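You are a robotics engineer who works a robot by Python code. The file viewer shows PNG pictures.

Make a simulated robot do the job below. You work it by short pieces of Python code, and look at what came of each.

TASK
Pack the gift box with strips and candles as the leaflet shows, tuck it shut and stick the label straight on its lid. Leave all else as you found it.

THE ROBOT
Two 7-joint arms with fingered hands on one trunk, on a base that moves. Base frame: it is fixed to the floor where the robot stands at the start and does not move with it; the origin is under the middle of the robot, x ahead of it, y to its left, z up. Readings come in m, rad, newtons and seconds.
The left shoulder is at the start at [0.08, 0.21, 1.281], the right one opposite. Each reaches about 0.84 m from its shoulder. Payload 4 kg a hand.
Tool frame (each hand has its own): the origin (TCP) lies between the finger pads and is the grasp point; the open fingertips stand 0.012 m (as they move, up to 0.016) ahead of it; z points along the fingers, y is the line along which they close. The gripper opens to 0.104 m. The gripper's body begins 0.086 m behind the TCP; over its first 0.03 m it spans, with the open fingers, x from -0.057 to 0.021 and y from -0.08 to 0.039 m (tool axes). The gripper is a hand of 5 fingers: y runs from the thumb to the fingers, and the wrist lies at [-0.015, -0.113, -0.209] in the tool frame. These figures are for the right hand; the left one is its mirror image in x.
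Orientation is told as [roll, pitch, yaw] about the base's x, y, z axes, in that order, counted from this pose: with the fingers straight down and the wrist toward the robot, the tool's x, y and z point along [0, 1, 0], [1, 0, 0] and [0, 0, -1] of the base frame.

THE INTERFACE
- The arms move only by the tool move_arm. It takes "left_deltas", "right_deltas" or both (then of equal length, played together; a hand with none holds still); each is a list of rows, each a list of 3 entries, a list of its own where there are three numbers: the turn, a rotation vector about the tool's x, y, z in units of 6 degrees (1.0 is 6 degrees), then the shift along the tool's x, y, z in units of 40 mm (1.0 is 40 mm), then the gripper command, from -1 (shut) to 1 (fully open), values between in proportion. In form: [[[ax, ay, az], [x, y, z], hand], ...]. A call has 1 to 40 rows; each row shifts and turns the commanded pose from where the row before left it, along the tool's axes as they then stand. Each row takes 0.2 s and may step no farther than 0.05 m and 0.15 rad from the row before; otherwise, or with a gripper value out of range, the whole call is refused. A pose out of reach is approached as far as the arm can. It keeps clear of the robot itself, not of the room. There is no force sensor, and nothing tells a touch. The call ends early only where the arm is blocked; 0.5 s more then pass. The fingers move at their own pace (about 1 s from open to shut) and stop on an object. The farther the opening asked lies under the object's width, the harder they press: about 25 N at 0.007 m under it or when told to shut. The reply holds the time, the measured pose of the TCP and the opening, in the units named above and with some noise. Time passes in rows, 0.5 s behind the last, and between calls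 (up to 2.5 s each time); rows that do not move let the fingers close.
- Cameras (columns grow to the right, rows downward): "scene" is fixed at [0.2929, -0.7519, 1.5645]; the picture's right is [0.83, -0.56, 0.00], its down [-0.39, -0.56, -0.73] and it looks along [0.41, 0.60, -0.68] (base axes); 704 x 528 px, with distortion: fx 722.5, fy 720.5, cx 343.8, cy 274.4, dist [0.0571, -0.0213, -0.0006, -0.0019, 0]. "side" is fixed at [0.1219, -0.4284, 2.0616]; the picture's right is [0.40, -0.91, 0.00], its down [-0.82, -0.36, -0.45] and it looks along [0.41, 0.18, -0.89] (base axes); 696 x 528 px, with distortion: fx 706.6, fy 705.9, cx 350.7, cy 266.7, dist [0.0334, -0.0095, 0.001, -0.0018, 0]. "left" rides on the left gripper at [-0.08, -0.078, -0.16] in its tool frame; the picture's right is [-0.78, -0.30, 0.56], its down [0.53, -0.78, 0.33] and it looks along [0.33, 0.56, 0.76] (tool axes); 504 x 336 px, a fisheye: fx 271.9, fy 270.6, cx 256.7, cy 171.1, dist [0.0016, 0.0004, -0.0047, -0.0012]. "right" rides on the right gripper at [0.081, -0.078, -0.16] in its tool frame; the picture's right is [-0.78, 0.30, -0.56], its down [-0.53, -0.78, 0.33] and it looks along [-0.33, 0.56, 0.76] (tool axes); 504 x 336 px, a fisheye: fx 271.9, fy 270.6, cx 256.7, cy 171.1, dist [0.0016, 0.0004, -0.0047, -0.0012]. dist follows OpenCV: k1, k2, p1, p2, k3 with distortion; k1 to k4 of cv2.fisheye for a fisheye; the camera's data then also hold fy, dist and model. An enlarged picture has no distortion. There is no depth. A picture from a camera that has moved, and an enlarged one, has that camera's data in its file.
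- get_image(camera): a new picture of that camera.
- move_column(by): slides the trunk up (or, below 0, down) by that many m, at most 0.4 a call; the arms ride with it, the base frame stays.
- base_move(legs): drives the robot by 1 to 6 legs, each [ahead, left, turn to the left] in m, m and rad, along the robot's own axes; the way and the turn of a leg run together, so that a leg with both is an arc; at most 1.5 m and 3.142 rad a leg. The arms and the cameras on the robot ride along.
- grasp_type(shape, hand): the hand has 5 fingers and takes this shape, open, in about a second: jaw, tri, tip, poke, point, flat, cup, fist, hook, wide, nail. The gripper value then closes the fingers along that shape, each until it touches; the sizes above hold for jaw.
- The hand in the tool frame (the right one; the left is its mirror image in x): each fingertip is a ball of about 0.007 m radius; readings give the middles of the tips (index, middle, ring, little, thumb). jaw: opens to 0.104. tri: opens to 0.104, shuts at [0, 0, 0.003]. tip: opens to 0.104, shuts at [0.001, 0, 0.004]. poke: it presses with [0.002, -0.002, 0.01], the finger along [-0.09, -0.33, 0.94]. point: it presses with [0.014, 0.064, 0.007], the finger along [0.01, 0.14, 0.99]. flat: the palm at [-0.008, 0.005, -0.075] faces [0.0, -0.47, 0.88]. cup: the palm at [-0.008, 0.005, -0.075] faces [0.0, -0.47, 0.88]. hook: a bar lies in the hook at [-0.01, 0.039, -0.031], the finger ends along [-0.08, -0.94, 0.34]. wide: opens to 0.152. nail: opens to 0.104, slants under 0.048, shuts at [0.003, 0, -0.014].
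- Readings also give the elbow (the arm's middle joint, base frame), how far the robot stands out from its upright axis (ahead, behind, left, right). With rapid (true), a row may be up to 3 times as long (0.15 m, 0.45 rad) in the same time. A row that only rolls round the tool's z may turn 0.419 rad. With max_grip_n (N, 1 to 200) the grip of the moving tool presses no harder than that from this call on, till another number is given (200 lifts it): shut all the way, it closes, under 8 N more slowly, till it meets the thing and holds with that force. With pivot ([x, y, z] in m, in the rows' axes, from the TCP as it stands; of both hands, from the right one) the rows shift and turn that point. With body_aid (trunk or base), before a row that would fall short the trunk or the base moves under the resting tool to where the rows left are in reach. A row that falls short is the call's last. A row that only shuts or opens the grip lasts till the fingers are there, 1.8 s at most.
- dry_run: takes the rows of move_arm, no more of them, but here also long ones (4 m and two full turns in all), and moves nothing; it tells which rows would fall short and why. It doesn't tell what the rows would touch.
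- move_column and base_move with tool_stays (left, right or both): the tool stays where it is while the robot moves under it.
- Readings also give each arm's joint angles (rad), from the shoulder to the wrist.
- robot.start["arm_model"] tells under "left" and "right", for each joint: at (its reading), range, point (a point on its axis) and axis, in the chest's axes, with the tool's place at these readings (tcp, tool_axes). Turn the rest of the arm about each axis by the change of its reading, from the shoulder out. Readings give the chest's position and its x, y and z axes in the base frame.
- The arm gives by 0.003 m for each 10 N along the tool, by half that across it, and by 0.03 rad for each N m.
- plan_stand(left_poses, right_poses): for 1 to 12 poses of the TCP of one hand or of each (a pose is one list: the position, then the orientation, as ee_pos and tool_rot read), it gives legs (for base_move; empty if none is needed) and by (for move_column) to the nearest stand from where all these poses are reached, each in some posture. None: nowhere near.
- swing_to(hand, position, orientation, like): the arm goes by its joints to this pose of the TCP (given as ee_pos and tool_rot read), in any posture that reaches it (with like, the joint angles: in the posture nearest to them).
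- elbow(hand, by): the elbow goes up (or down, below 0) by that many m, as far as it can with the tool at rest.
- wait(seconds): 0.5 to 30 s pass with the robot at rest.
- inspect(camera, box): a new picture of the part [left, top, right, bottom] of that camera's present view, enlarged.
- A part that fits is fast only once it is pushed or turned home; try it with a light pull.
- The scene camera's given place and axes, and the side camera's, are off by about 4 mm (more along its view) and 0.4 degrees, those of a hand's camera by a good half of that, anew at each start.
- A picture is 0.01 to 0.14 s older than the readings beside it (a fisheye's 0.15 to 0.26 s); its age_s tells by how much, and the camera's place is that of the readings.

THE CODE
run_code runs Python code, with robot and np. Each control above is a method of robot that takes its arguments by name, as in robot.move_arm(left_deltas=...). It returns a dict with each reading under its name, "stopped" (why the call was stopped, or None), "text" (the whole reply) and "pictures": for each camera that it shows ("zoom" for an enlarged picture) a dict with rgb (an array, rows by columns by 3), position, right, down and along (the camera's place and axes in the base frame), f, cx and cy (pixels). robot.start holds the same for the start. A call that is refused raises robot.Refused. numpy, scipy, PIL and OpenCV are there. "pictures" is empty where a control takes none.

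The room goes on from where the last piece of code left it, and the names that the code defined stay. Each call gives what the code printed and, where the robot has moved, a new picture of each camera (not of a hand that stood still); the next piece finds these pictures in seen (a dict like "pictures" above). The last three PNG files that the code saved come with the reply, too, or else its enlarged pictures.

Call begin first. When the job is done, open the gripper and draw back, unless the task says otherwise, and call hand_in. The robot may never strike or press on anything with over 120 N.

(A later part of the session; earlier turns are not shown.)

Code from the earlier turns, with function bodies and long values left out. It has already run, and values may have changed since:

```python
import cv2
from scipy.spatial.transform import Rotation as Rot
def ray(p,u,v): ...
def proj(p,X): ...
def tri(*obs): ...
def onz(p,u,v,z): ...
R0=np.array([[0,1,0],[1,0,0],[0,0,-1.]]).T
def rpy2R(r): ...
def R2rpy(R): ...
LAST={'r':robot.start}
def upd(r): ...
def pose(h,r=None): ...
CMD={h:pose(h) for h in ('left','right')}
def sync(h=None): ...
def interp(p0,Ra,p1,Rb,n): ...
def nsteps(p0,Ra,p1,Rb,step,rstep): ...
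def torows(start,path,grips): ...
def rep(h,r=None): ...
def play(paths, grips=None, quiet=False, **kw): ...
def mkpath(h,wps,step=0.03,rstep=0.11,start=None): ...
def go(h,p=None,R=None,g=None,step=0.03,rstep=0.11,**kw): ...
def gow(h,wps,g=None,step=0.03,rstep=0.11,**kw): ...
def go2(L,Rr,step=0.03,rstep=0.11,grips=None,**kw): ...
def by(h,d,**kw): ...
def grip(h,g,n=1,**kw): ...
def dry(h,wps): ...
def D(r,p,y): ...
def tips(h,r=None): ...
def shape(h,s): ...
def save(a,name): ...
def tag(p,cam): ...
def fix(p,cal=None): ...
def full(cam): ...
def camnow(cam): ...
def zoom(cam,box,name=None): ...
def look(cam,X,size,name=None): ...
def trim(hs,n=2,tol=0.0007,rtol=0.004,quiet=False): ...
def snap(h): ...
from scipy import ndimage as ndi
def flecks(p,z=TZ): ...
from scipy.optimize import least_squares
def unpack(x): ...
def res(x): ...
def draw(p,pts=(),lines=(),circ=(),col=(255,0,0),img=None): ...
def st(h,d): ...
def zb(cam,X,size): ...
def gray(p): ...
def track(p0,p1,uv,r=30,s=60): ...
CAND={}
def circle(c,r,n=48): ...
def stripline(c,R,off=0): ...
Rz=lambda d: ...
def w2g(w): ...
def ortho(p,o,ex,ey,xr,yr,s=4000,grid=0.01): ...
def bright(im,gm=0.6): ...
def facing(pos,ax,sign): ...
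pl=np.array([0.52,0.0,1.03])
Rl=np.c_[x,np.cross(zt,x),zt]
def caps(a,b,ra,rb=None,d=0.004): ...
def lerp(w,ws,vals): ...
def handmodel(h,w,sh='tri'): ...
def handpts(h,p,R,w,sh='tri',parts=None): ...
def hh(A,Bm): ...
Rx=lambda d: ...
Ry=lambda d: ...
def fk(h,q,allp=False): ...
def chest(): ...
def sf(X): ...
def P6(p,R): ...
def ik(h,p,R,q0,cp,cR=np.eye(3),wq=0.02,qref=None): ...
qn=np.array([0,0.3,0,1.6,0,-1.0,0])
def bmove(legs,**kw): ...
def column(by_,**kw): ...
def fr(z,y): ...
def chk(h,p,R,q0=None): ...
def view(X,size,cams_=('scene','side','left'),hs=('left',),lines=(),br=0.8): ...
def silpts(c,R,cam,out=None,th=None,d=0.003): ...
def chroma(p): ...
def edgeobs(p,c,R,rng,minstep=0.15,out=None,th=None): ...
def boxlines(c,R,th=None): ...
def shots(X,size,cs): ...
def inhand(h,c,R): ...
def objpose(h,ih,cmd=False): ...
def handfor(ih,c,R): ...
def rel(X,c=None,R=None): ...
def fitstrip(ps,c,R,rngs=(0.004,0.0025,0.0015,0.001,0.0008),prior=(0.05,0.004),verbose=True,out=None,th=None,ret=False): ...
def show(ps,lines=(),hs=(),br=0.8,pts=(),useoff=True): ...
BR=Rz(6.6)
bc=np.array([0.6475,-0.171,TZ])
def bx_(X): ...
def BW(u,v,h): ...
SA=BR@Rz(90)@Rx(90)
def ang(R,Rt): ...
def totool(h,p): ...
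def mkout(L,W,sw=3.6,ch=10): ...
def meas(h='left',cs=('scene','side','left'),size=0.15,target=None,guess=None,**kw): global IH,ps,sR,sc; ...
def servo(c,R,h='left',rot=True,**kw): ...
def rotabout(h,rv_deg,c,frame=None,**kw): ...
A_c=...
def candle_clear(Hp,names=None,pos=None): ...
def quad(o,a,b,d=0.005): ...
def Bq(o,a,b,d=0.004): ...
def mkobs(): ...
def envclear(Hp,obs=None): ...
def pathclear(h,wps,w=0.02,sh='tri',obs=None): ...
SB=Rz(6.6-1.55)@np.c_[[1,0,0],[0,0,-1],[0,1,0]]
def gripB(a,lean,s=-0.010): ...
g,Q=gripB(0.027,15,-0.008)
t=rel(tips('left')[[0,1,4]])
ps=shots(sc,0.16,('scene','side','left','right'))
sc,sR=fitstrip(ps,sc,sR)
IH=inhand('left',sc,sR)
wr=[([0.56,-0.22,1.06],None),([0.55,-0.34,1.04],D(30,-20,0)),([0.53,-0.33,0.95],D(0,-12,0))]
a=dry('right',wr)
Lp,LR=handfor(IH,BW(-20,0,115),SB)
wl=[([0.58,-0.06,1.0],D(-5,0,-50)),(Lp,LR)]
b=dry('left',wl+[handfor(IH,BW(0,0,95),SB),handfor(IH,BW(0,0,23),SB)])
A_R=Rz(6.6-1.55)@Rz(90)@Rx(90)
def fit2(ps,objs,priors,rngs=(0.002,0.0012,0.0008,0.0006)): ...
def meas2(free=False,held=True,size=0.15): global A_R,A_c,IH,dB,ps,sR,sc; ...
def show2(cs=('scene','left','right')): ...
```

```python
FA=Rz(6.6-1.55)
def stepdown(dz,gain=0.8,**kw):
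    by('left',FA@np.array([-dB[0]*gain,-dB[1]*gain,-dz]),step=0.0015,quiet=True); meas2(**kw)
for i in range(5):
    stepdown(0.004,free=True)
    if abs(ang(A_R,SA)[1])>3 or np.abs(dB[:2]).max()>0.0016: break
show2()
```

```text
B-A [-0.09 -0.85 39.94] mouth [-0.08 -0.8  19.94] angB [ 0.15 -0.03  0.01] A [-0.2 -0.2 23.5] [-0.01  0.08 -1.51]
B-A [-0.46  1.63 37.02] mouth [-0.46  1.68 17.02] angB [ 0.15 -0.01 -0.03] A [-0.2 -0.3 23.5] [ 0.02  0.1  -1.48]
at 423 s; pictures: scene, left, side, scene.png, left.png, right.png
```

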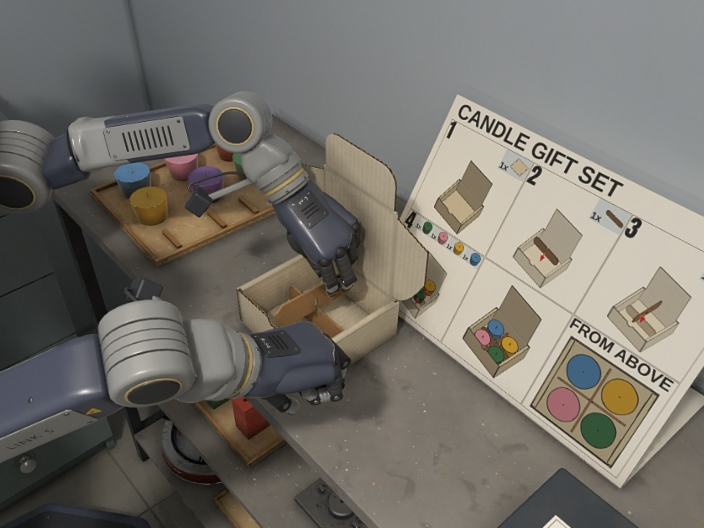

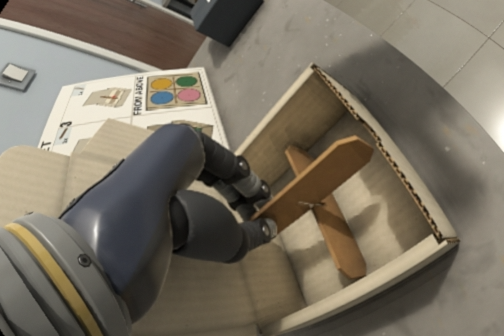

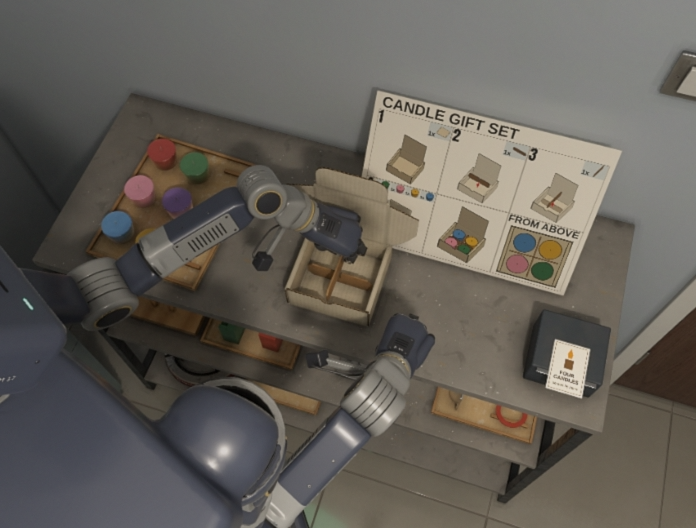

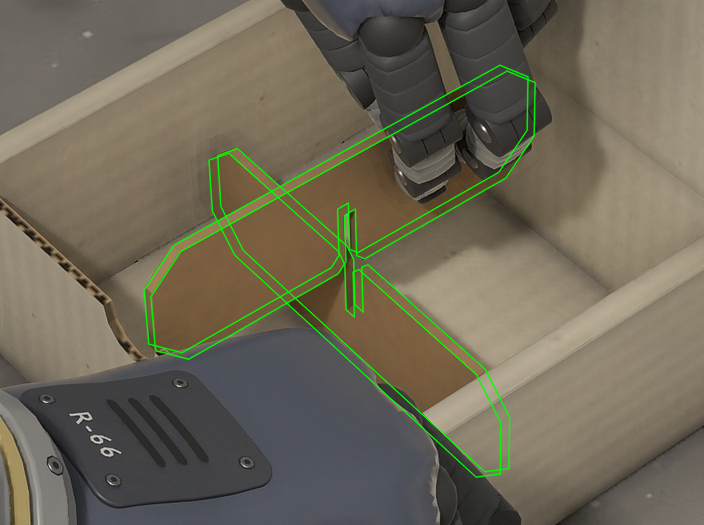

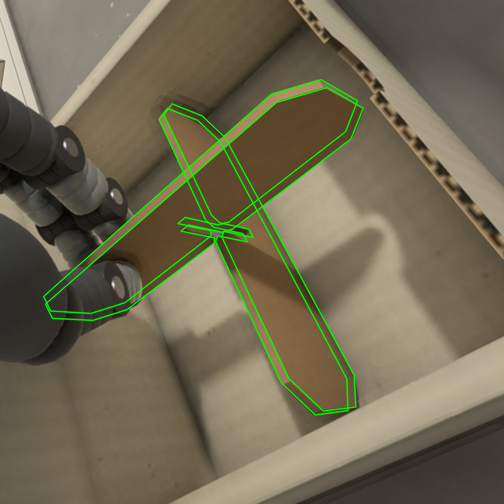

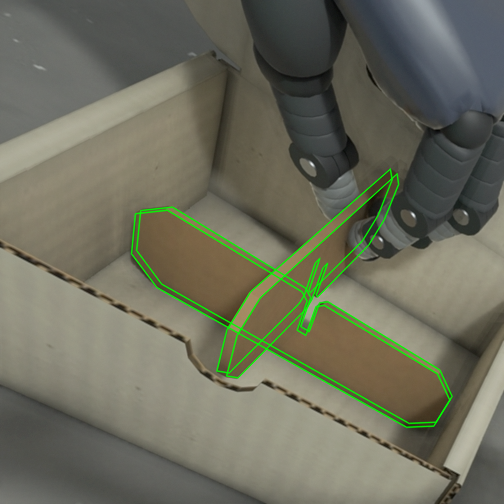

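```python
stepdown(0.001,gain=0.6,free=True)
for i in range(5):
    z0=dB[2]; stepdown(0.003,gain=0.4,free=True)
    if abs(ang(A_R,SA)[1])>3.5 or np.abs(dB[:2]).max()>0.002 or z0-dB[2]<0.001: break
show2()
```

```text
B-A [ 0.47 -0.76 35.55] mouth [ 0.47 -0.71 15.55] angB [0.16 0.02 0.02] A [-0.  -0.2 23.2] [ 0.08  0.07 -1.4 ]
B-A [ 0.05 -0.26 33.32] mouth [ 0.01 -0.21 13.32] angB [0.14 0.13 0.02] A [-0.2 -0.2 23.4] [ 0.04  0.13 -1.45]
B-A [-0.25 -0.09 30.98] mouth [-0.29 -0.06 10.98] angB [0.09 0.09 0.02] A [-0.2  0.3 23.4] [ 0.03  0.09 -1.51]
B-A [ 1.01 -0.79 26.65] mouth [ 0.98 -0.77  6.65] angB [ 0.06  0.1  -0.03] A [-0.7  0.2 24.1] [-0.04  0.08 -1.54]
B-A [ 0.13 -0.09 24.26] mouth [ 0.14 -0.06  4.26] angB [ 0.09 -0.02 -0.05] A [-0.2  0.8 23.7] [-0.15  0.01 -1.53]
B-A [ 0.55 -1.61 20.9 ] mouth [ 0.53 -1.58  0.9 ] angB [ 0.07  0.05 -0.05] A [-0.5  1.1 24. ] [-0.03 -0.03 -1.44]
at 432 s; pictures: scene, left, side, scene.png, left.png, right.png
```

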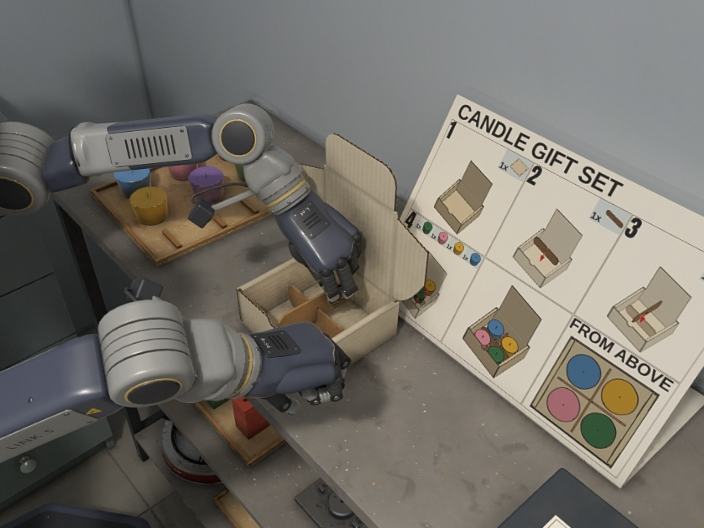

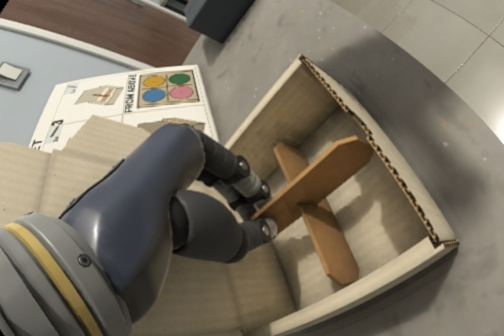

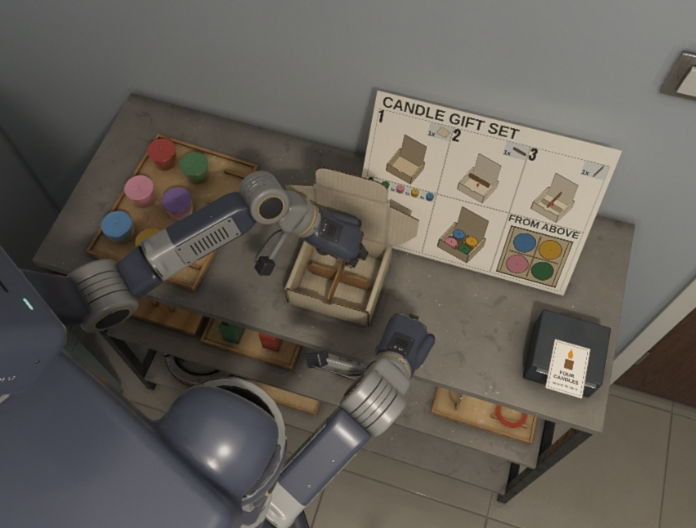

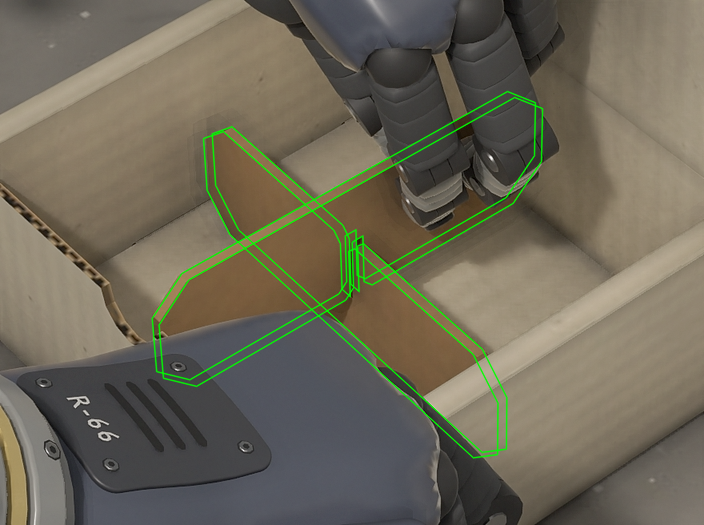

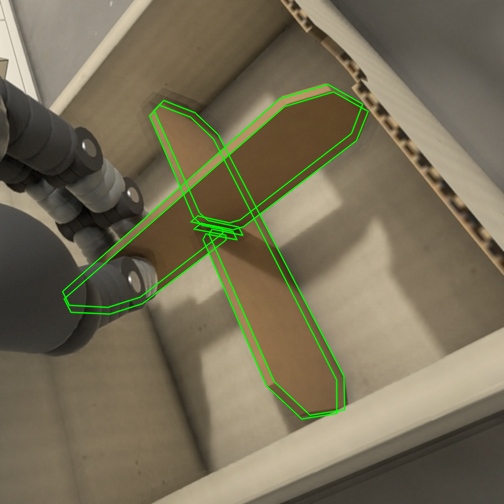

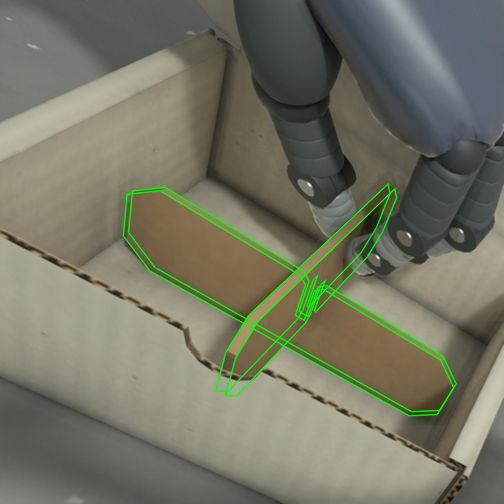

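```python
stepdown(0.001,gain=0.5,free=True)
for i in range(9):
    z0=dB[2]; stepdown(min(0.0025,max(dB[2]-0.0005,0.0005)),gain=0.4,free=True)
    if abs(ang(A_R,SA)[1])>3.5 or np.abs(dB[:2]).max()>0.002 or np.abs(ang(sR,SB)).max()>2.5 or dB[2]<0.0015: break
show2(); rep('left')
```

```text
B-A [ 0.69 -0.71 19.22] mouth [ 0.67 -0.67 -0.78] angB [ 0.12  0.04 -0.04] A [-0.5  1.  24.1] [-0.09 -0.03 -1.5 ]
B-A [-0.17 -0.29 17.34] mouth [-0.19 -0.24 -2.66] angB [ 0.14  0.06 -0.05] A [-0.4  1.1 23.9] [-0.06 -0.05 -1.46]
B-A [ 0.44 -0.11 14.15] mouth [ 0.44 -0.06 -5.85] angB [ 0.13 -0.   -0.08] A [-1.   1.7 24.1] [-0.12 -0.69 -1.69]
B-A [ 0.89 -0.33 11.17] mouth [ 0.88 -0.29 -8.83] angB [ 0.1   0.02 -0.05] A [-0.9  2.3 24.3] [-0.13 -0.04 -1.69]
B-A [0.41 0.01 9.05] mouth [  0.38   0.05 -10.95] angB [0.12 0.09 0.01] A [-1.   2.4 24. ] [-0.03 -0.64 -1.59]
B-A [-0.11 -0.75  7.3 ] mouth [ -0.13  -0.7  -12.7 ] angB [ 0.14  0.06 -0.02] A [-0.6  2.5 23.6] [ 0.01  0.   -1.56]
B-A [ 0.23 -0.48  4.69] mouth [  0.21  -0.43 -15.31] angB [ 0.14  0.07 -0.02] A [-0.7  2.5 23.5] [-0.03  0.01 -1.6 ]
B-A [ 1.72 -0.7   2.56] mouth [  1.66  -0.65 -17.44] angB [ 0.16  0.16 -0.  ] A [-1.4  2.  23.1] [-0.01  0.07 -1.42]
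B-A [ 2.4  -0.19  0.43] mouth [  2.36  -0.26 -19.57] angB [-0.19  0.11 -0.04] A [-2.2  2.1 23.3] [-0.01  0.01 -1.54]
left pos [ 0.6707 -0.167   0.8748] rpy [ 15.4  -2.  -85.3] w 0.0 err mm [ 0.3 -0.4 -1.4] deg [ 0.  -0.1  0.4] q [-0.36  0.65 -0.3   1.03  0.59 -1.05 -1.05]
at 444 s; pictures: scene, left, side, scene.png, left.png, right.png
```

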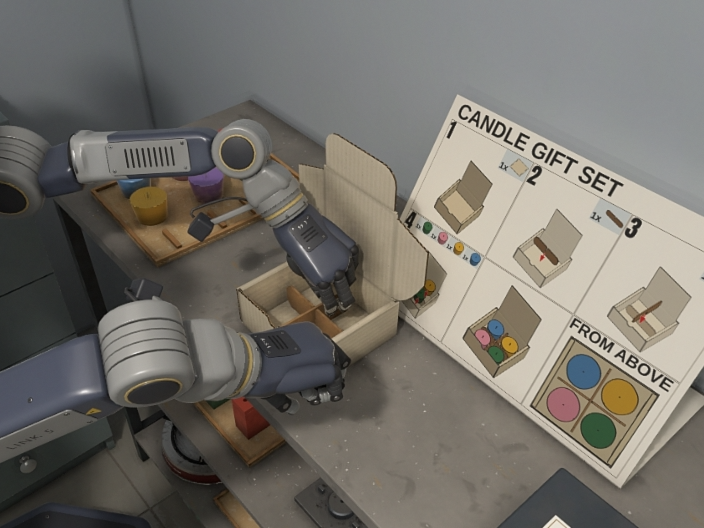

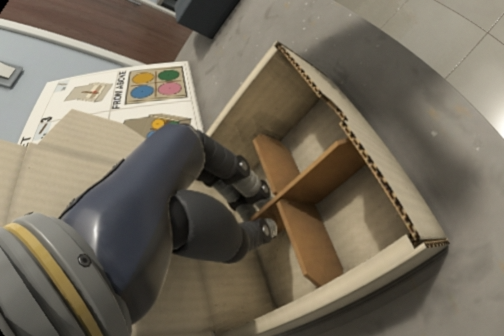

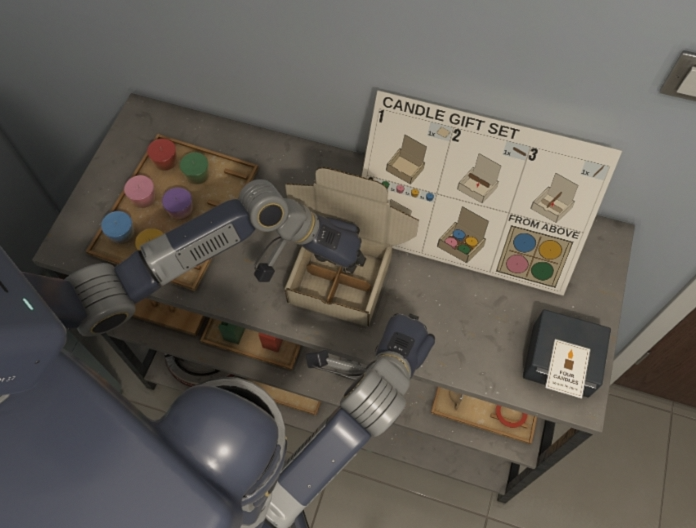

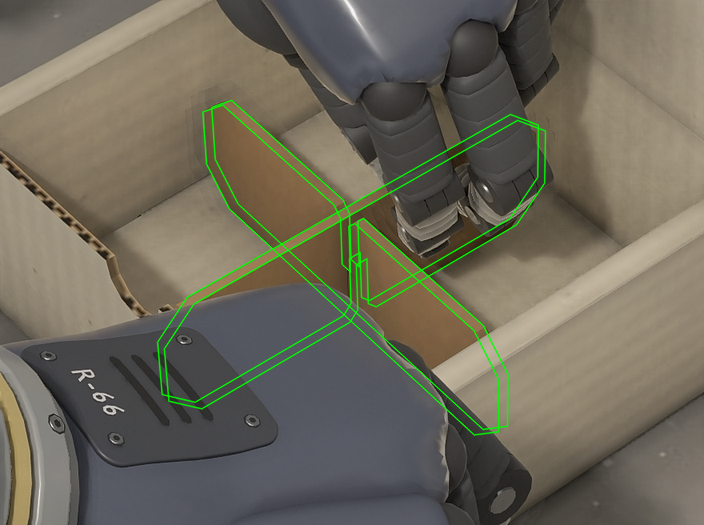

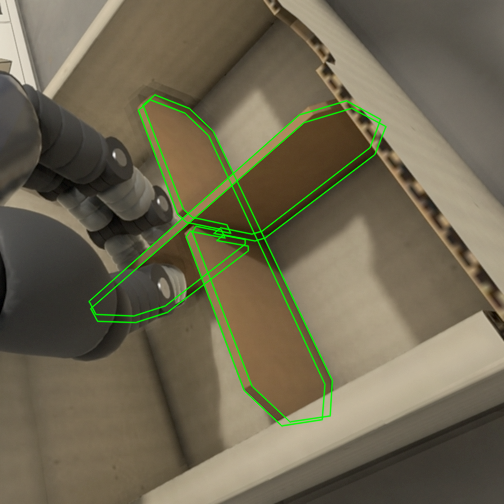

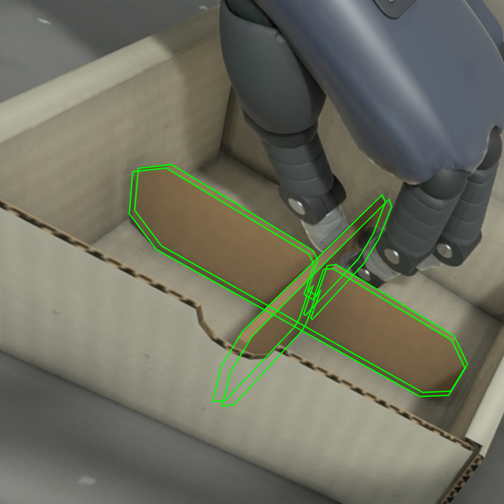

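```python
rotabout('left',[0,0,1.4],A_c)
by('left',BR@[0.0035,-0.002,0],step=0.001,quiet=True)
by('left',[0,0,-0.0006],quiet=True)
grip('left',w2g(0.007),n=4,quiet=True); grip('left',w2g(0.016),n=3,quiet=True)
by('left',[0,0,0.03],step=0.006,quiet=True); by('left',[-0.02,0,0.08],step=0.02,quiet=True)
go('left',[0.58,0.03,1.0],D(0,-5,-30))
go('right',[0.53,-0.42,0.98],D(0,-15,0))
sc=BW(1,0,23); sR=BR@np.c_[[1,0,0],[0,0,-1],[0,1,0]]; A_c=BW(1,0,23); A_R=SA.copy()
meas2(free=True,held=False); print(bx_(sc)); show2(('scene','side','left'))
```

```text
left pos [0.5809 0.0307 0.9995] rpy [  0.   -4.9 -29.7] w 0.0146 err mm [ 0.9  0.7 -0.5] deg [0.1 0.1 0.3] q [-0.17  0.24 -0.12  2.06  0.18 -1.57 -0.16]
right pos [ 0.53   -0.4194  0.9792] rpy [ -0.1 -15.4   0.5] w 0.023 err mm [ 0.   0.6 -0.8] deg [-0.1 -0.4  0.4] q [ 0.03  0.08  0.94  2.06  0.66 -1.51 -0.82]
B-A [-0.15 -0.32  0.57] mouth [ -0.15  -0.33 -19.43] angB [-0.05 -0.01  0.95] A [ 2.   1.1 23.1] [-0.12  0.08 -1.38]
[ 1.9  0.8 23.7]
at 456 s; pictures: scene, right, left, side, scene.png, side.png, left.png
```

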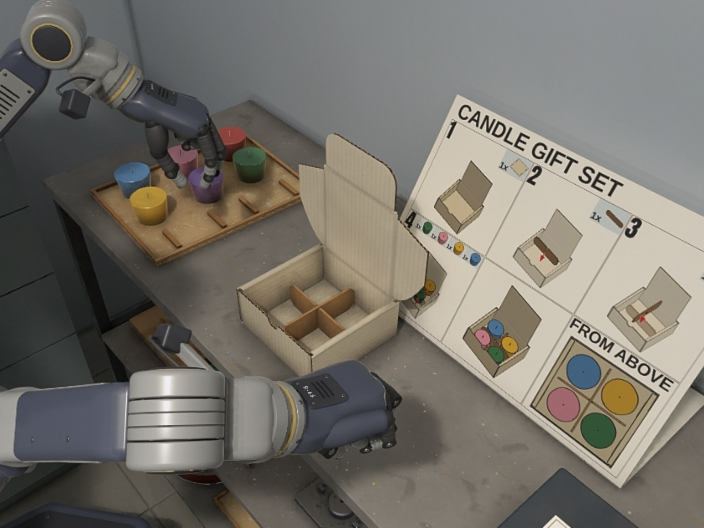

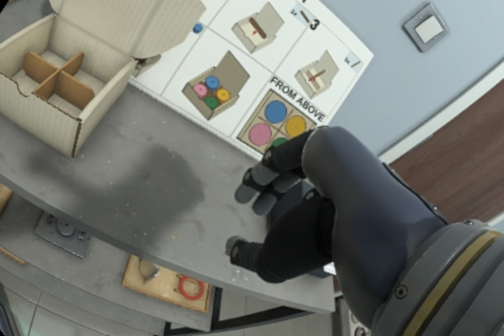

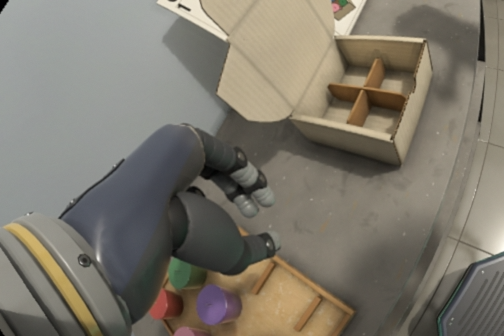

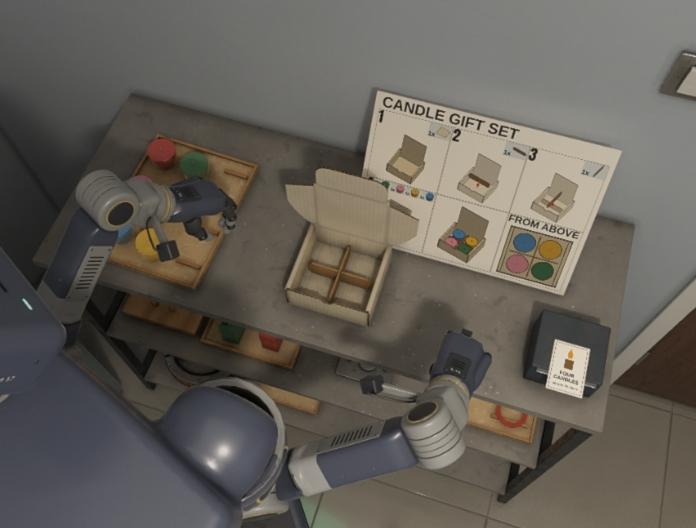

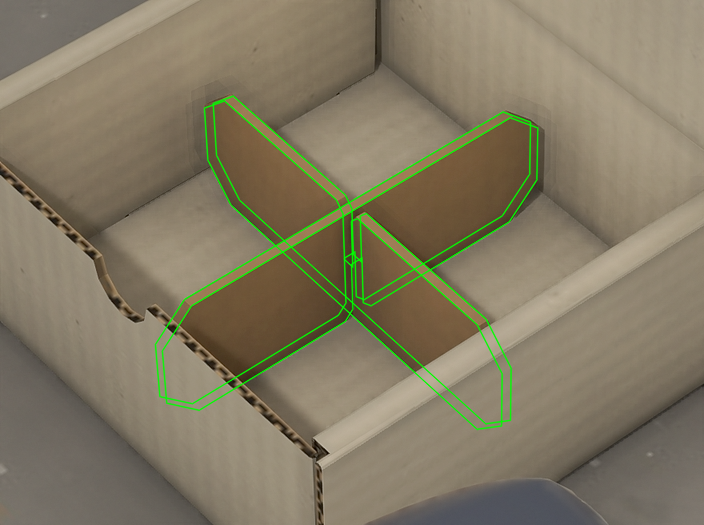

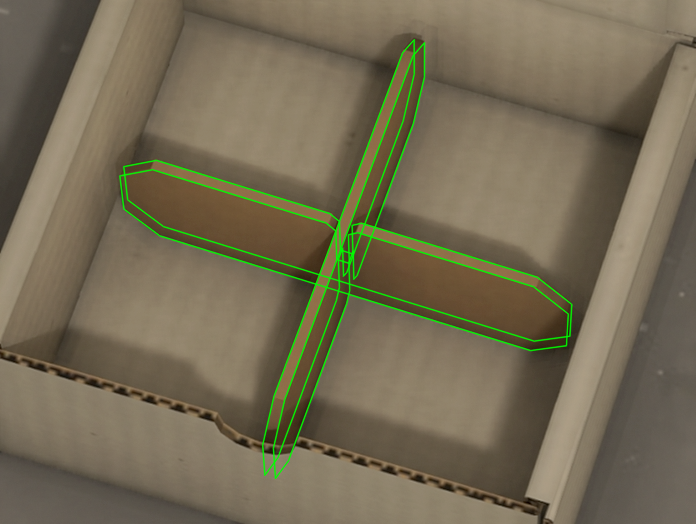

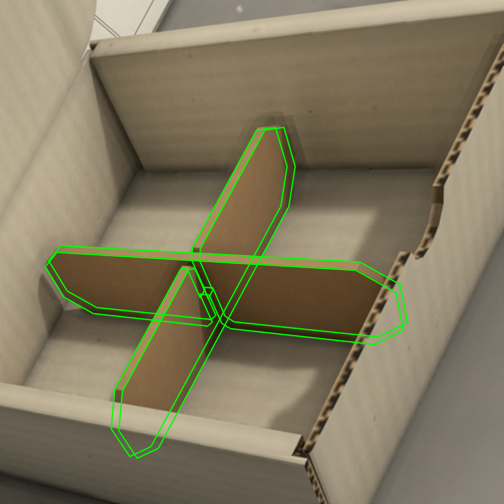

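```python
CROSS=np.array([2.0,1.0])
go('left',pl,Rl,quiet=True); shape('left','tip')
for w in (0.060,0.054):
    grip('left',w2g(w),quiet=True); upd(robot.wait(seconds=0.7)); p,R=pose('left')
    q=look('scene',p-R[:,2]*0.04,0.22); q['rgb']=bright(q['rgb'])
    save(ortho(q,p,R[:,1],R[:,2],(-0.07,0.07),(-0.10,0.02),s=5000),f'w{int(w*1000)}.png')
    print(LAST['r']['left_gripper_width'],LAST['r']['left_fingertips'])
go('left',[0.56,0.30,1.04],D(0,-15,-10),quiet=True); upd(robot.wait(seconds=0.7))
# fit candles by colour silhouettes
Ta=look('scene',[0.66,0.22,0.87],0.33); Tb=look('side',[0.66,0.22,0.87],0.40)
def cmask(p,name):
    hsv=cv2.cvtColor(cv2.GaussianBlur(p['rgb'],(0,0),0.7),cv2.COLOR_RGB2HSV).astype(int); H,S_,V_=hsv[...,0],hsv[...,1],hsv[...,2]
    return {'green':(H>35)&(H<90)&(S_>50),'blue':(H>95)&(H<115)&(S_>70),'purple':(H>125)&(H<155)&(S_>50),'pink':((H>160)|(H<4))&(S_>50)&(S_<135),'yellow':(H>17)&(H<30)&(S_>165),'red':((H>170)|(H<5))&(S_>135)}[name]
def candlefit(ps,name,X,rt=0.028,rb=0.0235,hh_=0.039,free=False):
    x0=np.r_[X,rt,rb,hh_]; data=[]
    for p in ps:
        m=cmask(p,name).astype(np.uint8); m=cv2.morphologyEx(m,cv2.MORPH_OPEN,np.ones((3,3),np.uint8)); m=ndi.binary_fill_holes(m).astype(np.uint8)
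        n,lab,st_,ce=cv2.connectedComponentsWithStats(m); uv=proj(p,np.array(X)-[0,0,0.015])[0]
        ok=[i for i in range(1,n) if st_[i,4]>800]
        if not ok: continue
        i=min(ok,key=lambda i:np.hypot(*(ce[i]-uv))); cs=max(cv2.findContours((lab==i).astype(np.uint8),cv2.RETR_EXTERNAL,cv2.CHAIN_APPROX_NONE)[0],key=len)[::4,0].astype(float)
        data.append((p,cs,p['f']/((X-p['position'])@p['along'])))
    def f(x):
        o=[]
        for p,cs,ppm in data:
            q=proj(p,np.vstack([circle(x[:3],x[3],72),circle(x[:3]-[0,0,x[5]],x[4],72)]))
            from scipy.spatial import ConvexHull
            eq=ConvexHull(q).equations; o.append(((cs@eq[:,:2].T+eq[:,2]).max(1)+0.5)/ppm/0.0003)
        return np.r_[np.concatenate(o),(x[3:]-x0[3:])/(0.003 if free else 0.00002),(x[2]-x0[2])/0.0005]
    x=x0
    for fs in (4,1): x=least_squares(f,x,loss='cauchy',f_scale=fs,x_scale=0.001).x
    return x
L=[]
for n in CAND:
    x=candlefit([Ta,Tb],n,CAND[n],free=True); print(n,x); CAND[n]=x[:3]; L+=[circle(x[:3],x[3]),circle(x[:3]-[0,0,x[5]],x[4])]
save(draw(Ta,lines=L),'a.png')
```

```text
left tip [[-0.0002, 0.058, 0.0022], [0.0085, -0.0044, -0.0451], [0.0245, -0.0077, -0.0553], [0.0356, -0.0089, -0.0618], [0.0008, -0.0589, 0.002]] 0.1037
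0.0602 [[-0.0004, 0.0367, 0.0038], [0.0093, -0.0037, -0.0467], [0.0244, -0.0065, -0.0549], [0.0365, -0.008, -0.0619], [0.0, -0.038, 0.0034]]
0.0535 [[0.0004, 0.0346, 0.0036], [0.0089, -0.0038, -0.0467], [0.0246, -0.0064, -0.0551], [0.0374, -0.008, -0.0614], [0.0002, -0.0339, 0.003]]
yellow [0.5594 0.1823 0.8852 0.0281 0.0162 0.0436]
blue [0.5657 0.2611 0.8859 0.0285 0.     0.0335]
pink [0.6547 0.2669 0.8857 0.0287 0.0136 0.0368]
purple [ 0.66    0.1845  0.8857  0.0284 -0.0144  0.0256]
green [0.7478 0.1963 0.8858 0.0286 0.0105 0.0471]
red [ 0.7511  0.2737  0.8846  0.0283 -0.      0.0259]
at 466 s; pictures: scene, left, side, w60.png, w54.png, a.png
```

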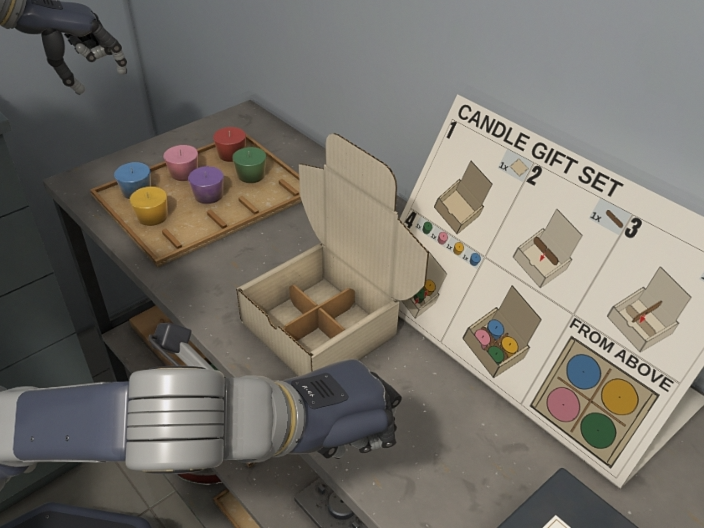

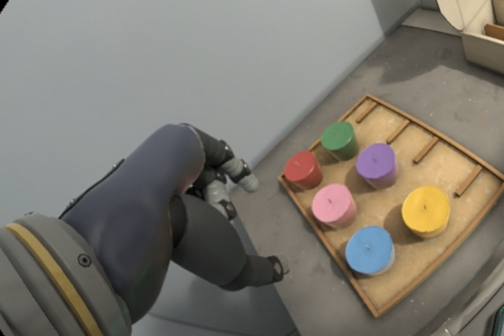

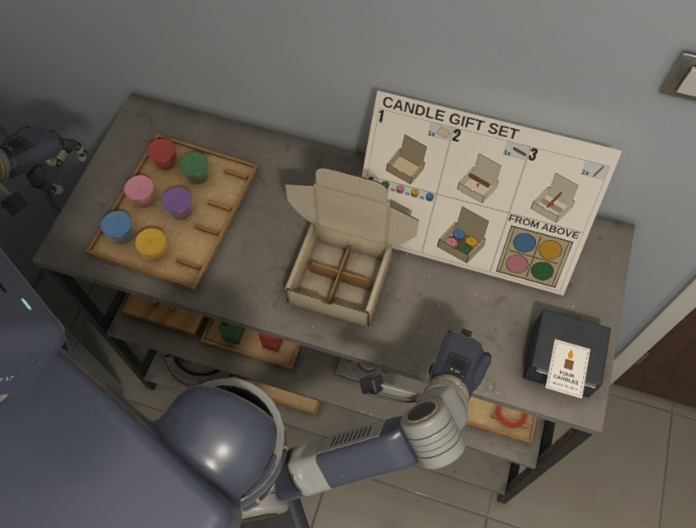

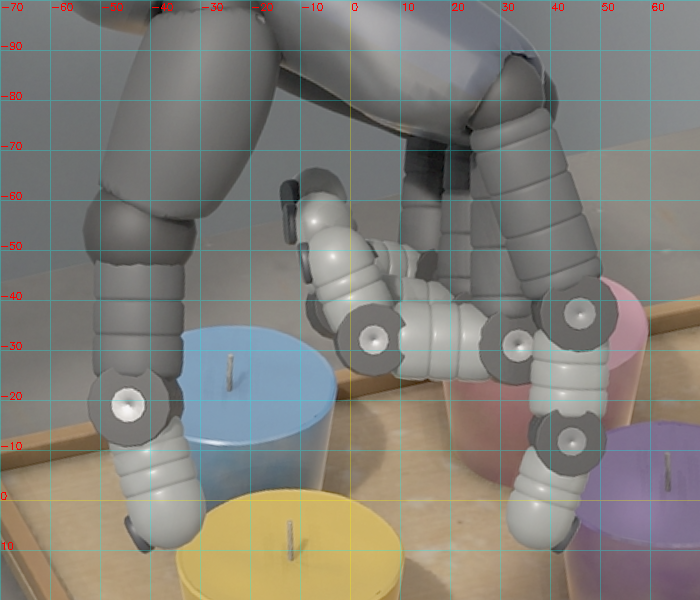

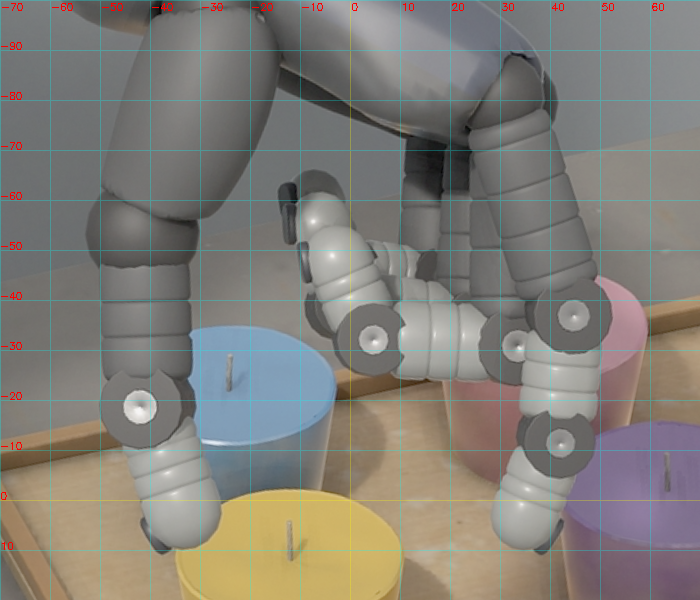

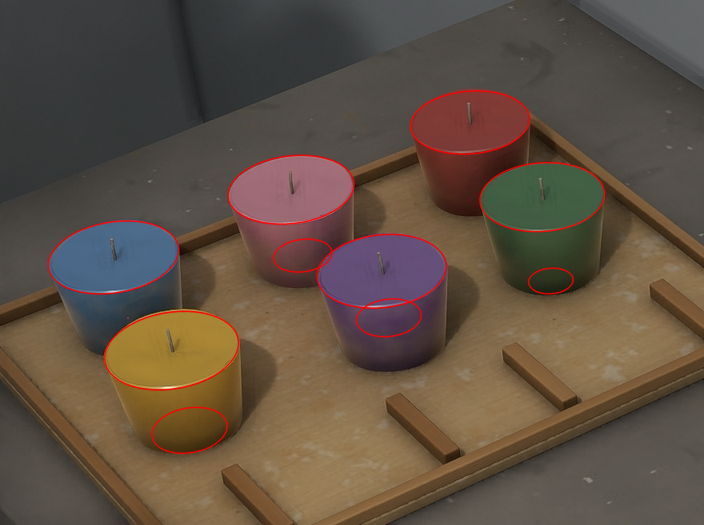

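```python
for n in CAND: CAND[n][2]=0.8857
_hm=handmodel
def handmodel(h,w,sh='tri'):
    P=_hm(h,w,sh)
    if sh=='tip':
        w_=w*1000; ws=[3,20,54,60,104]
        pip=lerp(w_,ws,[(26,-35),(34,-35),(44,-37),(45,-37),(52,-42)]); dip=lerp(w_,ws,[(16,-11),(26,-10),(41,-11.5),(43,-12),(57,-15)])
        I=np.vstack([caps((10,30,-80),(4,*pip),8.5,8),caps((4,*pip),(1.5,*dip),7.8,7.2),caps((1.5,*dip),(0,w_/2+7,3.7),7.2,7)])
        M=np.vstack([caps((-11,30,-80),(-10,33,-31),8.5,8),caps((-10,33,-31),(-9,4,-32),8,7.5),caps((-9,4,-32),(-9,-4,-47),7.5,7)])
        if h=='left': I[:,0]*=-1; M[:,0]*=-1
        P['index']=I;P['middle']=M
    return P
def boxsdf(X):  # X in box mm -> distance to walls, lid, strips
    def bx(c,hw): q=np.abs(X-np.array(c))-np.array(hw); return np.linalg.norm(np.clip(q,0,None),axis=1)+np.minimum(q.max(1),0)
    d={'front':bx((-72,0,32.5),(1.5,80,32.5)),'lid':bx((72,0,130),(1.5,125,130)),'L':bx((0,76,32.5),(72,4.5,32.5)),'R':bx((0,-76,32.5),(72,4.5,32.5))}
    for n,(i,j) in (('A',(1,0)),('B',(0,1))):
        a=np.abs(X[:,i]-CROSS[i]); t=np.clip(np.abs(X[:,j]-CROSS[j])-1.5,0,None); z=X[:,2]-23
        dd=np.maximum.reduce([a-64,z-20,(a+z-74)/np.sqrt(2)]); d[n]=np.hypot(np.clip(dd,0,None),t)
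    return d
HM61=np.vstack(list(handmodel('left',0.061,'tip').values()))
def cellpose(su,sv,x):
    yaw,pitch,roll,du,dv,depth,drop=x
    R=BR@Rz(yaw)@Ry(pitch)@Rx(roll)@R0
    top=BW(CROSS[0]+su*du,CROSS[1]+sv*dv,43+drop); return top-[0,0,depth/1000]-R[:,2]*0.0035,R,top
def cellclear(su,sv,x,det=False):
    p,R,top=cellpose(su,sv,x); X=((HM61[:,:3]@R.T+p-bc)@BR)*1000
    d={k:(v-HM61[:,3]*1000).min() for k,v in boxsdf(X).items()}
    return {k:round(v,1) for k,v in d.items()} if det else min(d.values())
from scipy.optimize import differential_evolution as de
for name,su,sv in (('green',-1,-1),('pink',-1,1),('yellow',1,-1),('blue',1,1)):
    for yr in ((-100,-5),(-5,70)):
        for drop in (1,5,8):
            s=de(lambda y:-cellclear(su,sv,[y[0],y[1],y[2],y[3],y[4],3+35*abs(np.sin(np.deg2rad(y[1]))),drop])+0.01*abs(y[2]),[yr,(-8,8),(-25,25),(31,35.5),(31,35.5)],maxiter=25,popsize=8,seed=1,polish=False)
            y=s.x; print(name,drop,np.round(y,1),round(cellclear(su,sv,[*y,3+35*abs(np.sin(np.deg2rad(y[1]))),drop]),1))
```

```text
green 1 [-44.5   0.8 -24.7  35.4  35.5] 0.5
green 5 [-45.6   3.2 -23.9  35.4  35.3] 1.8
green 8 [-44.8   0.7 -24.9  33.5  35.5] 2.9
green 1 [ 46.2   1.2 -10.9  32.7  34.6] -2.6
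green 5 [44.7  4.7 -3.5 34.8 34.2] -1.8
green 8 [45.3 -0.3 -6.6 32.3 32.5] -0.5
pink 1 [-44.8   2.3   0.1  33.   33.9] -3.0
pink 5 [-44.9   1.4  -1.7  32.8  32.7] -2.2
pink 8 [-45.3  -0.   -0.   31.9  32. ] -0.9
pink 1 [44.1  0.2 16.6 35.4 35.4] 0.7
pink 5 [44.2  0.  20.4 34.9 35.2] 2.1
pink 8 [44.2 -0.1 20.9 34.1 34.4] 2.9
yellow 1 [-43.5  -0.9  19.6  35.3  31.3] -4.6
yellow 5 [-40.2   0.1  22.6  35.4  31.1] -3.0
yellow 8 [-41.5  -0.3  22.3  34.1  31.1] -1.7
yellow 1 [ 46.3  -0.1 -24.9  34.9  35. ] 0.2
yellow 5 [ 45.9   0.2 -24.9  33.7  34.5] 1.1
yellow 8 [ 45.3   0.2 -24.8  32.5  34.3] 1.9
blue 1 [-45.7   0.2  24.3  35.2  35. ] 0.0
blue 5 [-45.7   0.1  24.4  34.2  34. ] 1.0
blue 8 [-46.   -0.3  24.4  33.5  33.2] 1.8
blue 1 [ 44.7  -0.  -11.9  34.6  33.5] -3.2
blue 5 [45.6 -2.3 -8.4 34.1 34.6] -2.6
blue 8 [ 43.9   0.2 -15.9  33.2  32.1] -1.3
at 466 s; pictures: none, as the robot has not moved
```

```python
cp,cR=chest(); PLAN={}
CELL={'green':(-1,-1,-45,-1),'pink':(-1,1,45,1),'yellow':(1,-1,45,-1),'blue':(1,1,-45,1)}
for name,(su,sv,yaw,sg) in CELL.items():
    for roll in (20,25,30,35):
        s=de(lambda y:-cellclear(su,sv,[y[0],0,sg*roll,y[1],y[2],5,4]),[(yaw-8,yaw+8),(31,34.5),(31,34.5)],maxiter=20,popsize=8,seed=1,polish=False)
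        x=[s.x[0],0,sg*roll,s.x[1],s.x[2],5,4]; p,R,top=cellpose(su,sv,x)
        others={k:BW(CROSS[0]+v[0]*34,CROSS[1]+v[1]*34,43) for k,v in CELL.items() if k!=name}
        Hp=handpts('left',p,R,0.061,'tip')
        own=candle_clear({k:v for k,v in Hp.items() if k not in('index','thumb')},pos={name:top})
        q,e,m=ik('left',p,R,qn,cp,cR)
        print(name,np.round(x,1),round(-s.fun,1),candle_clear(Hp,pos=others),own,'ik',round(e,3),round(m,2),np.round(q,2)); PLAN[name,roll]=x
for name,(su,sv,yaw,sg) in CELL.items():
    out=[]
    for yw in range(-100,41,10):
        R=Rz(yw)@Rx(sg*28)@R0; p=CAND[name]-[0,0,0.005]-R[:,2]*0.0035
        cl=candle_clear(handpts('left',p,R,0.072,'tip'),names=[k for k in CAND if k!=name])[0]; q,e,m=ik('left',p,R,qn,cp,cR)
        out.append((yw,round(cl*1000),round(m,1) if e<0.01 else 'x'))
    print(name,[(a,b,str(c)) for a,b,c in out])
```

```text
green [-44.    0.  -20.   34.3  34.5   5.    4. ] -0.0 (0.0124, 'pink', 'thumb') (0.0168, 'green', 'middle') ik 0.0 0.96 [-0.49  0.57 -0.2   1.14  0.42 -1.04  0.07]
green [-43.9   0.  -25.   34.5  34.5   5.    4. ] 0.1 (0.0118, 'pink', 'thumb') (0.015, 'green', 'middle') ik 0.0 0.98 [-0.47  0.57 -0.17  1.11  0.52 -1.03  0.02]
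green [-43.9   0.  -30.   34.5  34.5   5.    4. ] 0.1 (0.0095, 'yellow', 'ring') (0.0131, 'green', 'middle') ik 0.0 0.98 [-0.45  0.57 -0.14  1.08  0.62 -1.03 -0.03]
green [-44.    0.  -35.   34.5  34.5   5.    4. ] -0.0 (0.0057, 'yellow', 'ring') (0.011, 'green', 'middle') ik 0.0 0.98 [-0.44  0.57 -0.1   1.04  0.72 -1.03 -0.09]
pink [44.   0.  20.  34.5 34.5  5.   4. ] 0.1 (0.0108, 'green', 'thumb') (0.023, 'pink', 'middle') ik 0.042 0.0 [-0.88  1.23 -0.19  0.03 -0.38 -1.7   1.7 ]
pink [44.1  0.  25.  34.5 34.5  5.   4. ] -0.0 (0.0095, 'green', 'thumb') (0.0227, 'pink', 'middle') ik 0.162 0.0 [-0.88  1.23 -0.19  0.03 -0.38 -1.72  1.66]
pink [44.1  0.  30.  34.5 34.5  5.   4. ] -0.4 (0.0084, 'green', 'thumb') (0.0221, 'pink', 'middle') ik 0.28 0.0 [-0.87  1.23 -0.19  0.03 -0.38 -1.74  1.61]
pink [43.9  0.  35.  34.5 34.5  5.   4. ] -0.8 (0.0071, 'green', 'thumb') (0.0212, 'pink', 'middle') ik 0.397 0.0 [-0.87  1.23 -0.18  0.03 -0.38 -1.77  1.56]
yellow [ 46.1   0.  -20.   34.2  34.3   5.    4. ] -0.1 (0.0123, 'green', 'thumb') (0.0168, 'yellow', 'middle') ik 0.001 0.49 [-0.83  0.95 -0.27  0.53 -0.51 -1.41  2.1 ]
yellow [ 46.1   0.  -25.   34.5  34.5   5.    4. ] 0.1 (0.0118, 'green', 'thumb') (0.015, 'yellow', 'middle') ik 0.0 0.6 [-0.81  0.87 -0.29  0.64 -0.54 -1.39  2.16]
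yellow [ 46.2   0.  -30.   34.5  34.5   5.    4. ] 0.1 (0.0095, 'blue', 'ring') (0.0131, 'yellow', 'middle') ik 0.0 0.65 [-0.8   0.81 -0.31  0.72 -0.58 -1.36  2.22]
yellow [ 46.    0.  -35.   34.5  34.5   5.    4. ] -0.0 (0.0057, 'blue', 'ring') (0.011, 'yellow', 'middle') ik 0.0 0.69 [-0.79  0.74 -0.33  0.79 -0.63 -1.32  2.29]
blue [-46.3   0.   20.   32.1  34.5   5.    4. ] -1.3 (0.0094, 'pink', 'thumb') (0.023, 'blue', 'middle') ik 0.0 0.89 [-0.52  0.58 -0.31  1.17 -0.22 -1.12  0.06]
blue [-45.9   0.   25.   34.5  34.5   5.    4. ] -0.0 (0.0095, 'pink', 'thumb') (0.0227, 'blue', 'middle') ik 0.0 0.88 [-0.55  0.59 -0.33  1.14 -0.32 -1.12  0.1 ]
blue [-45.9   0.   30.   34.5  34.5   5.    4. ] -0.4 (0.0084, 'pink', 'thumb') (0.0221, 'blue', 'middle') ik 0.0 0.88 [-0.58  0.59 -0.35  1.12 -0.41 -1.13  0.14]
blue [-46.    0.   35.   34.5  34.5   5.    4. ] -0.8 (0.0071, 'pink', 'thumb') (0.0212, 'blue', 'middle') ik 0.0 0.87 [-0.61  0.6  -0.38  1.09 -0.5  -1.14  0.18]
green [(-100, -2, 'x'), (-90, -4, 'x'), (-80, -3, 'x'), (-70, 1, 'x'), (-60, 6, 'x'), (-50, 12, 'x'), (-40, 19, '0.3'), (-30, 14, '0.6'), (-20, 12, '0.6'), (-10, 10, '0.7'), (0, 8, '0.8'), (10, 6, '0.9'), (20, 7, '1.0'), (30, 7, '1.0'), (40, 8, '1.1')]
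pink [(-100, 8, '0.2'), (-90, 4, '0.3'), (-80, 3, '0.4'), (-70, 4, '0.5'), (-60, 7, '0.7'), (-50, 12, '0.8'), (-40, 18, '0.9'), (-30, 13, '0.9'), (-20, 9, '0.9'), (-10, 7, '0.9'), (0, 7, '0.9'), (10, 9, '0.8'), (20, 13, '0.6'), (30, 18, '0.5'), (40, 20, '0.4')]
yellow [(-100, -1, '0.0'), (-90, -2, '0.0'), (-80, -1, '0.0'), (-70, 3, '0.0'), (-60, 8, '0.0'), (-50, 15, '0.1'), (-40, 18, '0.2'), (-30, 14, '0.3'), (-20, 12, '0.4'), (-10, 10, '0.5'), (0, 10, '0.7'), (10, 8, '0.7'), (20, 7, '0.6'), (30, 7, '0.6'), (40, 8, '0.5')]
blue [(-100, 1, '0.0'), (-90, -1, '0.2'), (-80, 0, '0.3'), (-70, 3, '0.4'), (-60, 8, '0.6'), (-50, 14, '0.6'), (-40, 20, '0.6'), (-30, 24, '0.6'), (-20, 18, '0.6'), (-10, 14, '0.6'), (0, 10, '0.6'), (10, 9, '0.7'), (20, 9, '0.6'), (30, 12, '0.5'), (40, 12, '0.3')]
at 466 s; pictures: none, as the robot has not moved
```

```python
PLACE={'green':[-44,0,-26,34.3,34.3,4.5,5],'pink':[44,0,21,34.3,34.3,4.5,5],'yellow':[46,0,-26,34.3,34.3,4.5,5],'blue':[-46,0,25,34.3,34.3,4.5,5]}
PICKYAW={'green':-35,'pink':-40,'yellow':-30,'blue':-32}
def pickpose(n):
    R=Rz(PICKYAW[n])@Rx(PLACE[n][2])@R0; return CAND[n]-[0,0,PLACE[n][5]/1000]-R[:,2]*0.0035,R
for n in PLACE: print(n,cellclear(*CELL[n][:2],PLACE[n],True))
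for dy,dz in ((-0.05,0),(-0.08,0),(-0.05,-0.04),(-0.10,0)):
    c_=cp+[0.01,dy,dz]; print(dy,dz)
    for n in PLACE:
        o=[]
        p1,R1=pickpose(n); p2,R2,_=cellpose(*CELL[n][:2],PLACE[n])
        for p,R in ((p1,R1),(p1+[0,0,0.08],R1),(p2+[0,0,0.08],R2),(p2,R2)):
            q,e,m=ik('left',p,R,qn,c_,cR); o.append(round(m,2) if e<0.01 else 'x')
        print('  ',n,[str(a) for a in o])
```

```text
green {'front': np.float64(1.5), 'lid': np.float64(19.1), 'L': np.float64(48.6), 'R': np.float64(4.8), 'A': np.float64(0.6), 'B': np.float64(0.6)}
pink {'front': np.float64(2.6), 'lid': np.float64(45.4), 'L': np.float64(3.1), 'R': np.float64(53.0), 'A': np.float64(0.6), 'B': np.float64(0.6)}
yellow {'front': np.float64(49.5), 'lid': np.float64(0.8), 'L': np.float64(37.3), 'R': np.float64(1.5), 'A': np.float64(0.6), 'B': np.float64(0.6)}
blue {'front': np.float64(50.0), 'lid': np.float64(1.1), 'L': np.float64(0.7), 'R': np.float64(53.4), 'A': np.float64(0.6), 'B': np.float64(0.6)}
-0.05 0
   green ['0.43', '0.33', '0.67', '0.88']
   pink ['0.68', '0.44', '0.0', '0.09']
   yellow ['0.18', '0.0', '0.37', '0.55']
   blue ['0.64', '0.47', '0.64', '0.87']
-0.08 0
   green ['0.28', '0.33', '0.62', '0.83']
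   pink ['0.65', '0.42', '0.0', '0.04']
   yellow ['0.13', '0.0', '0.37', '0.55']
   blue ['0.69', '0.46', '0.63', '0.87']
-0.05 -0.04
   green ['0.42', '0.25', '0.57', '0.78']
   pink ['0.56', '0.32', '0.0', '0.0']
   yellow ['0.08', '0.0', '0.29', '0.46']
   blue ['0.54', '0.34', '0.52', '0.75']
-0.1 0
   green ['0.12', '0.34', '0.59', '0.8']
   pink ['0.63', '0.41', '0.0', '0.02']
   yellow ['0.1', '0.0', '0.37', '0.56']
   blue ['0.73', '0.43', '0.64', '0.88']
at 466 s; pictures: none, as the robot has not moved
```

```python
HAND={'green':'left','blue':'left','pink':'right','yellow':'right'}
PLACE['pink']=[44,0,26,34.3,34.3,4.5,5]; PLACE['yellow']=[46,0,-25,34.3,34.3,4.5,5]
for n in ('pink','yellow'):
    out=[]
    for yw in range(10,101,10):
        PICKYAW[n]=yw; p,R=pickpose(n)
        cl=candle_clear(handpts('right',p,R,0.072,'tip'),names=[k for k in CAND if k!=n])[0]
        o=[]
        for dy in (0,0.06):
            for dz in (0,0.08):
                q,e,m=ik('right',p+[0,0,dz],R,qn,cp+[0,dy,0],cR); o.append(str(round(m,1)) if e<0.01 else 'x')
        print(n,yw,round(cl*1000),o)
    p,R,_=cellpose(*CELL[n][:2],PLACE[n])
    print([ (round(ik('right',p+[0,0,dz],R,qn,cp+[0,dy,0],cR)[2],2)) for dy in(0,0.06) for dz in(0,0.08)])
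```

```text
pink 10 9 ['0.6', '0.8', '0.9', '0.9']
pink 20 12 ['0.6', '0.8', '0.9', '0.9']
pink 30 17 ['0.5', '0.7', '0.8', '0.9']
pink 40 22 ['0.3', '0.6', '0.6', '0.8']
pink 50 18 ['x', '0.3', '0.5', '0.7']
pink 60 11 ['x', 'x', '0.1', '0.5']
pink 70 6 ['x', 'x', 'x', '0.1']
pink 80 2 ['x', 'x', 'x', 'x']
pink 90 1 ['x', 'x', 'x', 'x']
pink 100 2 ['x', 'x', 'x', 'x']
[np.float64(0.32), np.float64(0.14), np.float64(0.22), np.float64(0.04)]
yellow 10 23 ['0.5', '0.3', '0.4', '0.2']
yellow 20 27 ['0.5', '0.4', '0.5', '0.3']
yellow 30 22 ['0.6', '0.4', '0.6', '0.4']
yellow 40 16 ['0.7', '0.5', '0.7', '0.5']
yellow 50 9 ['0.8', '0.6', '0.8', '0.5']
yellow 60 4 ['0.9', '0.7', '0.9', '0.6']
yellow 70 1 ['1.0', '0.7', '0.9', '0.7']
yellow 80 -1 ['1.0', '0.8', '1.0', '0.7']
yellow 90 1 ['1.0', '0.8', '0.9', '0.7']
yellow 100 4 ['1.0', '0.8', '0.9', '0.7']
[np.float64(0.87), np.float64(0.62), np.float64(0.81), np.float64(0.56)]
at 466 s; pictures: none, as the robot has not moved
```

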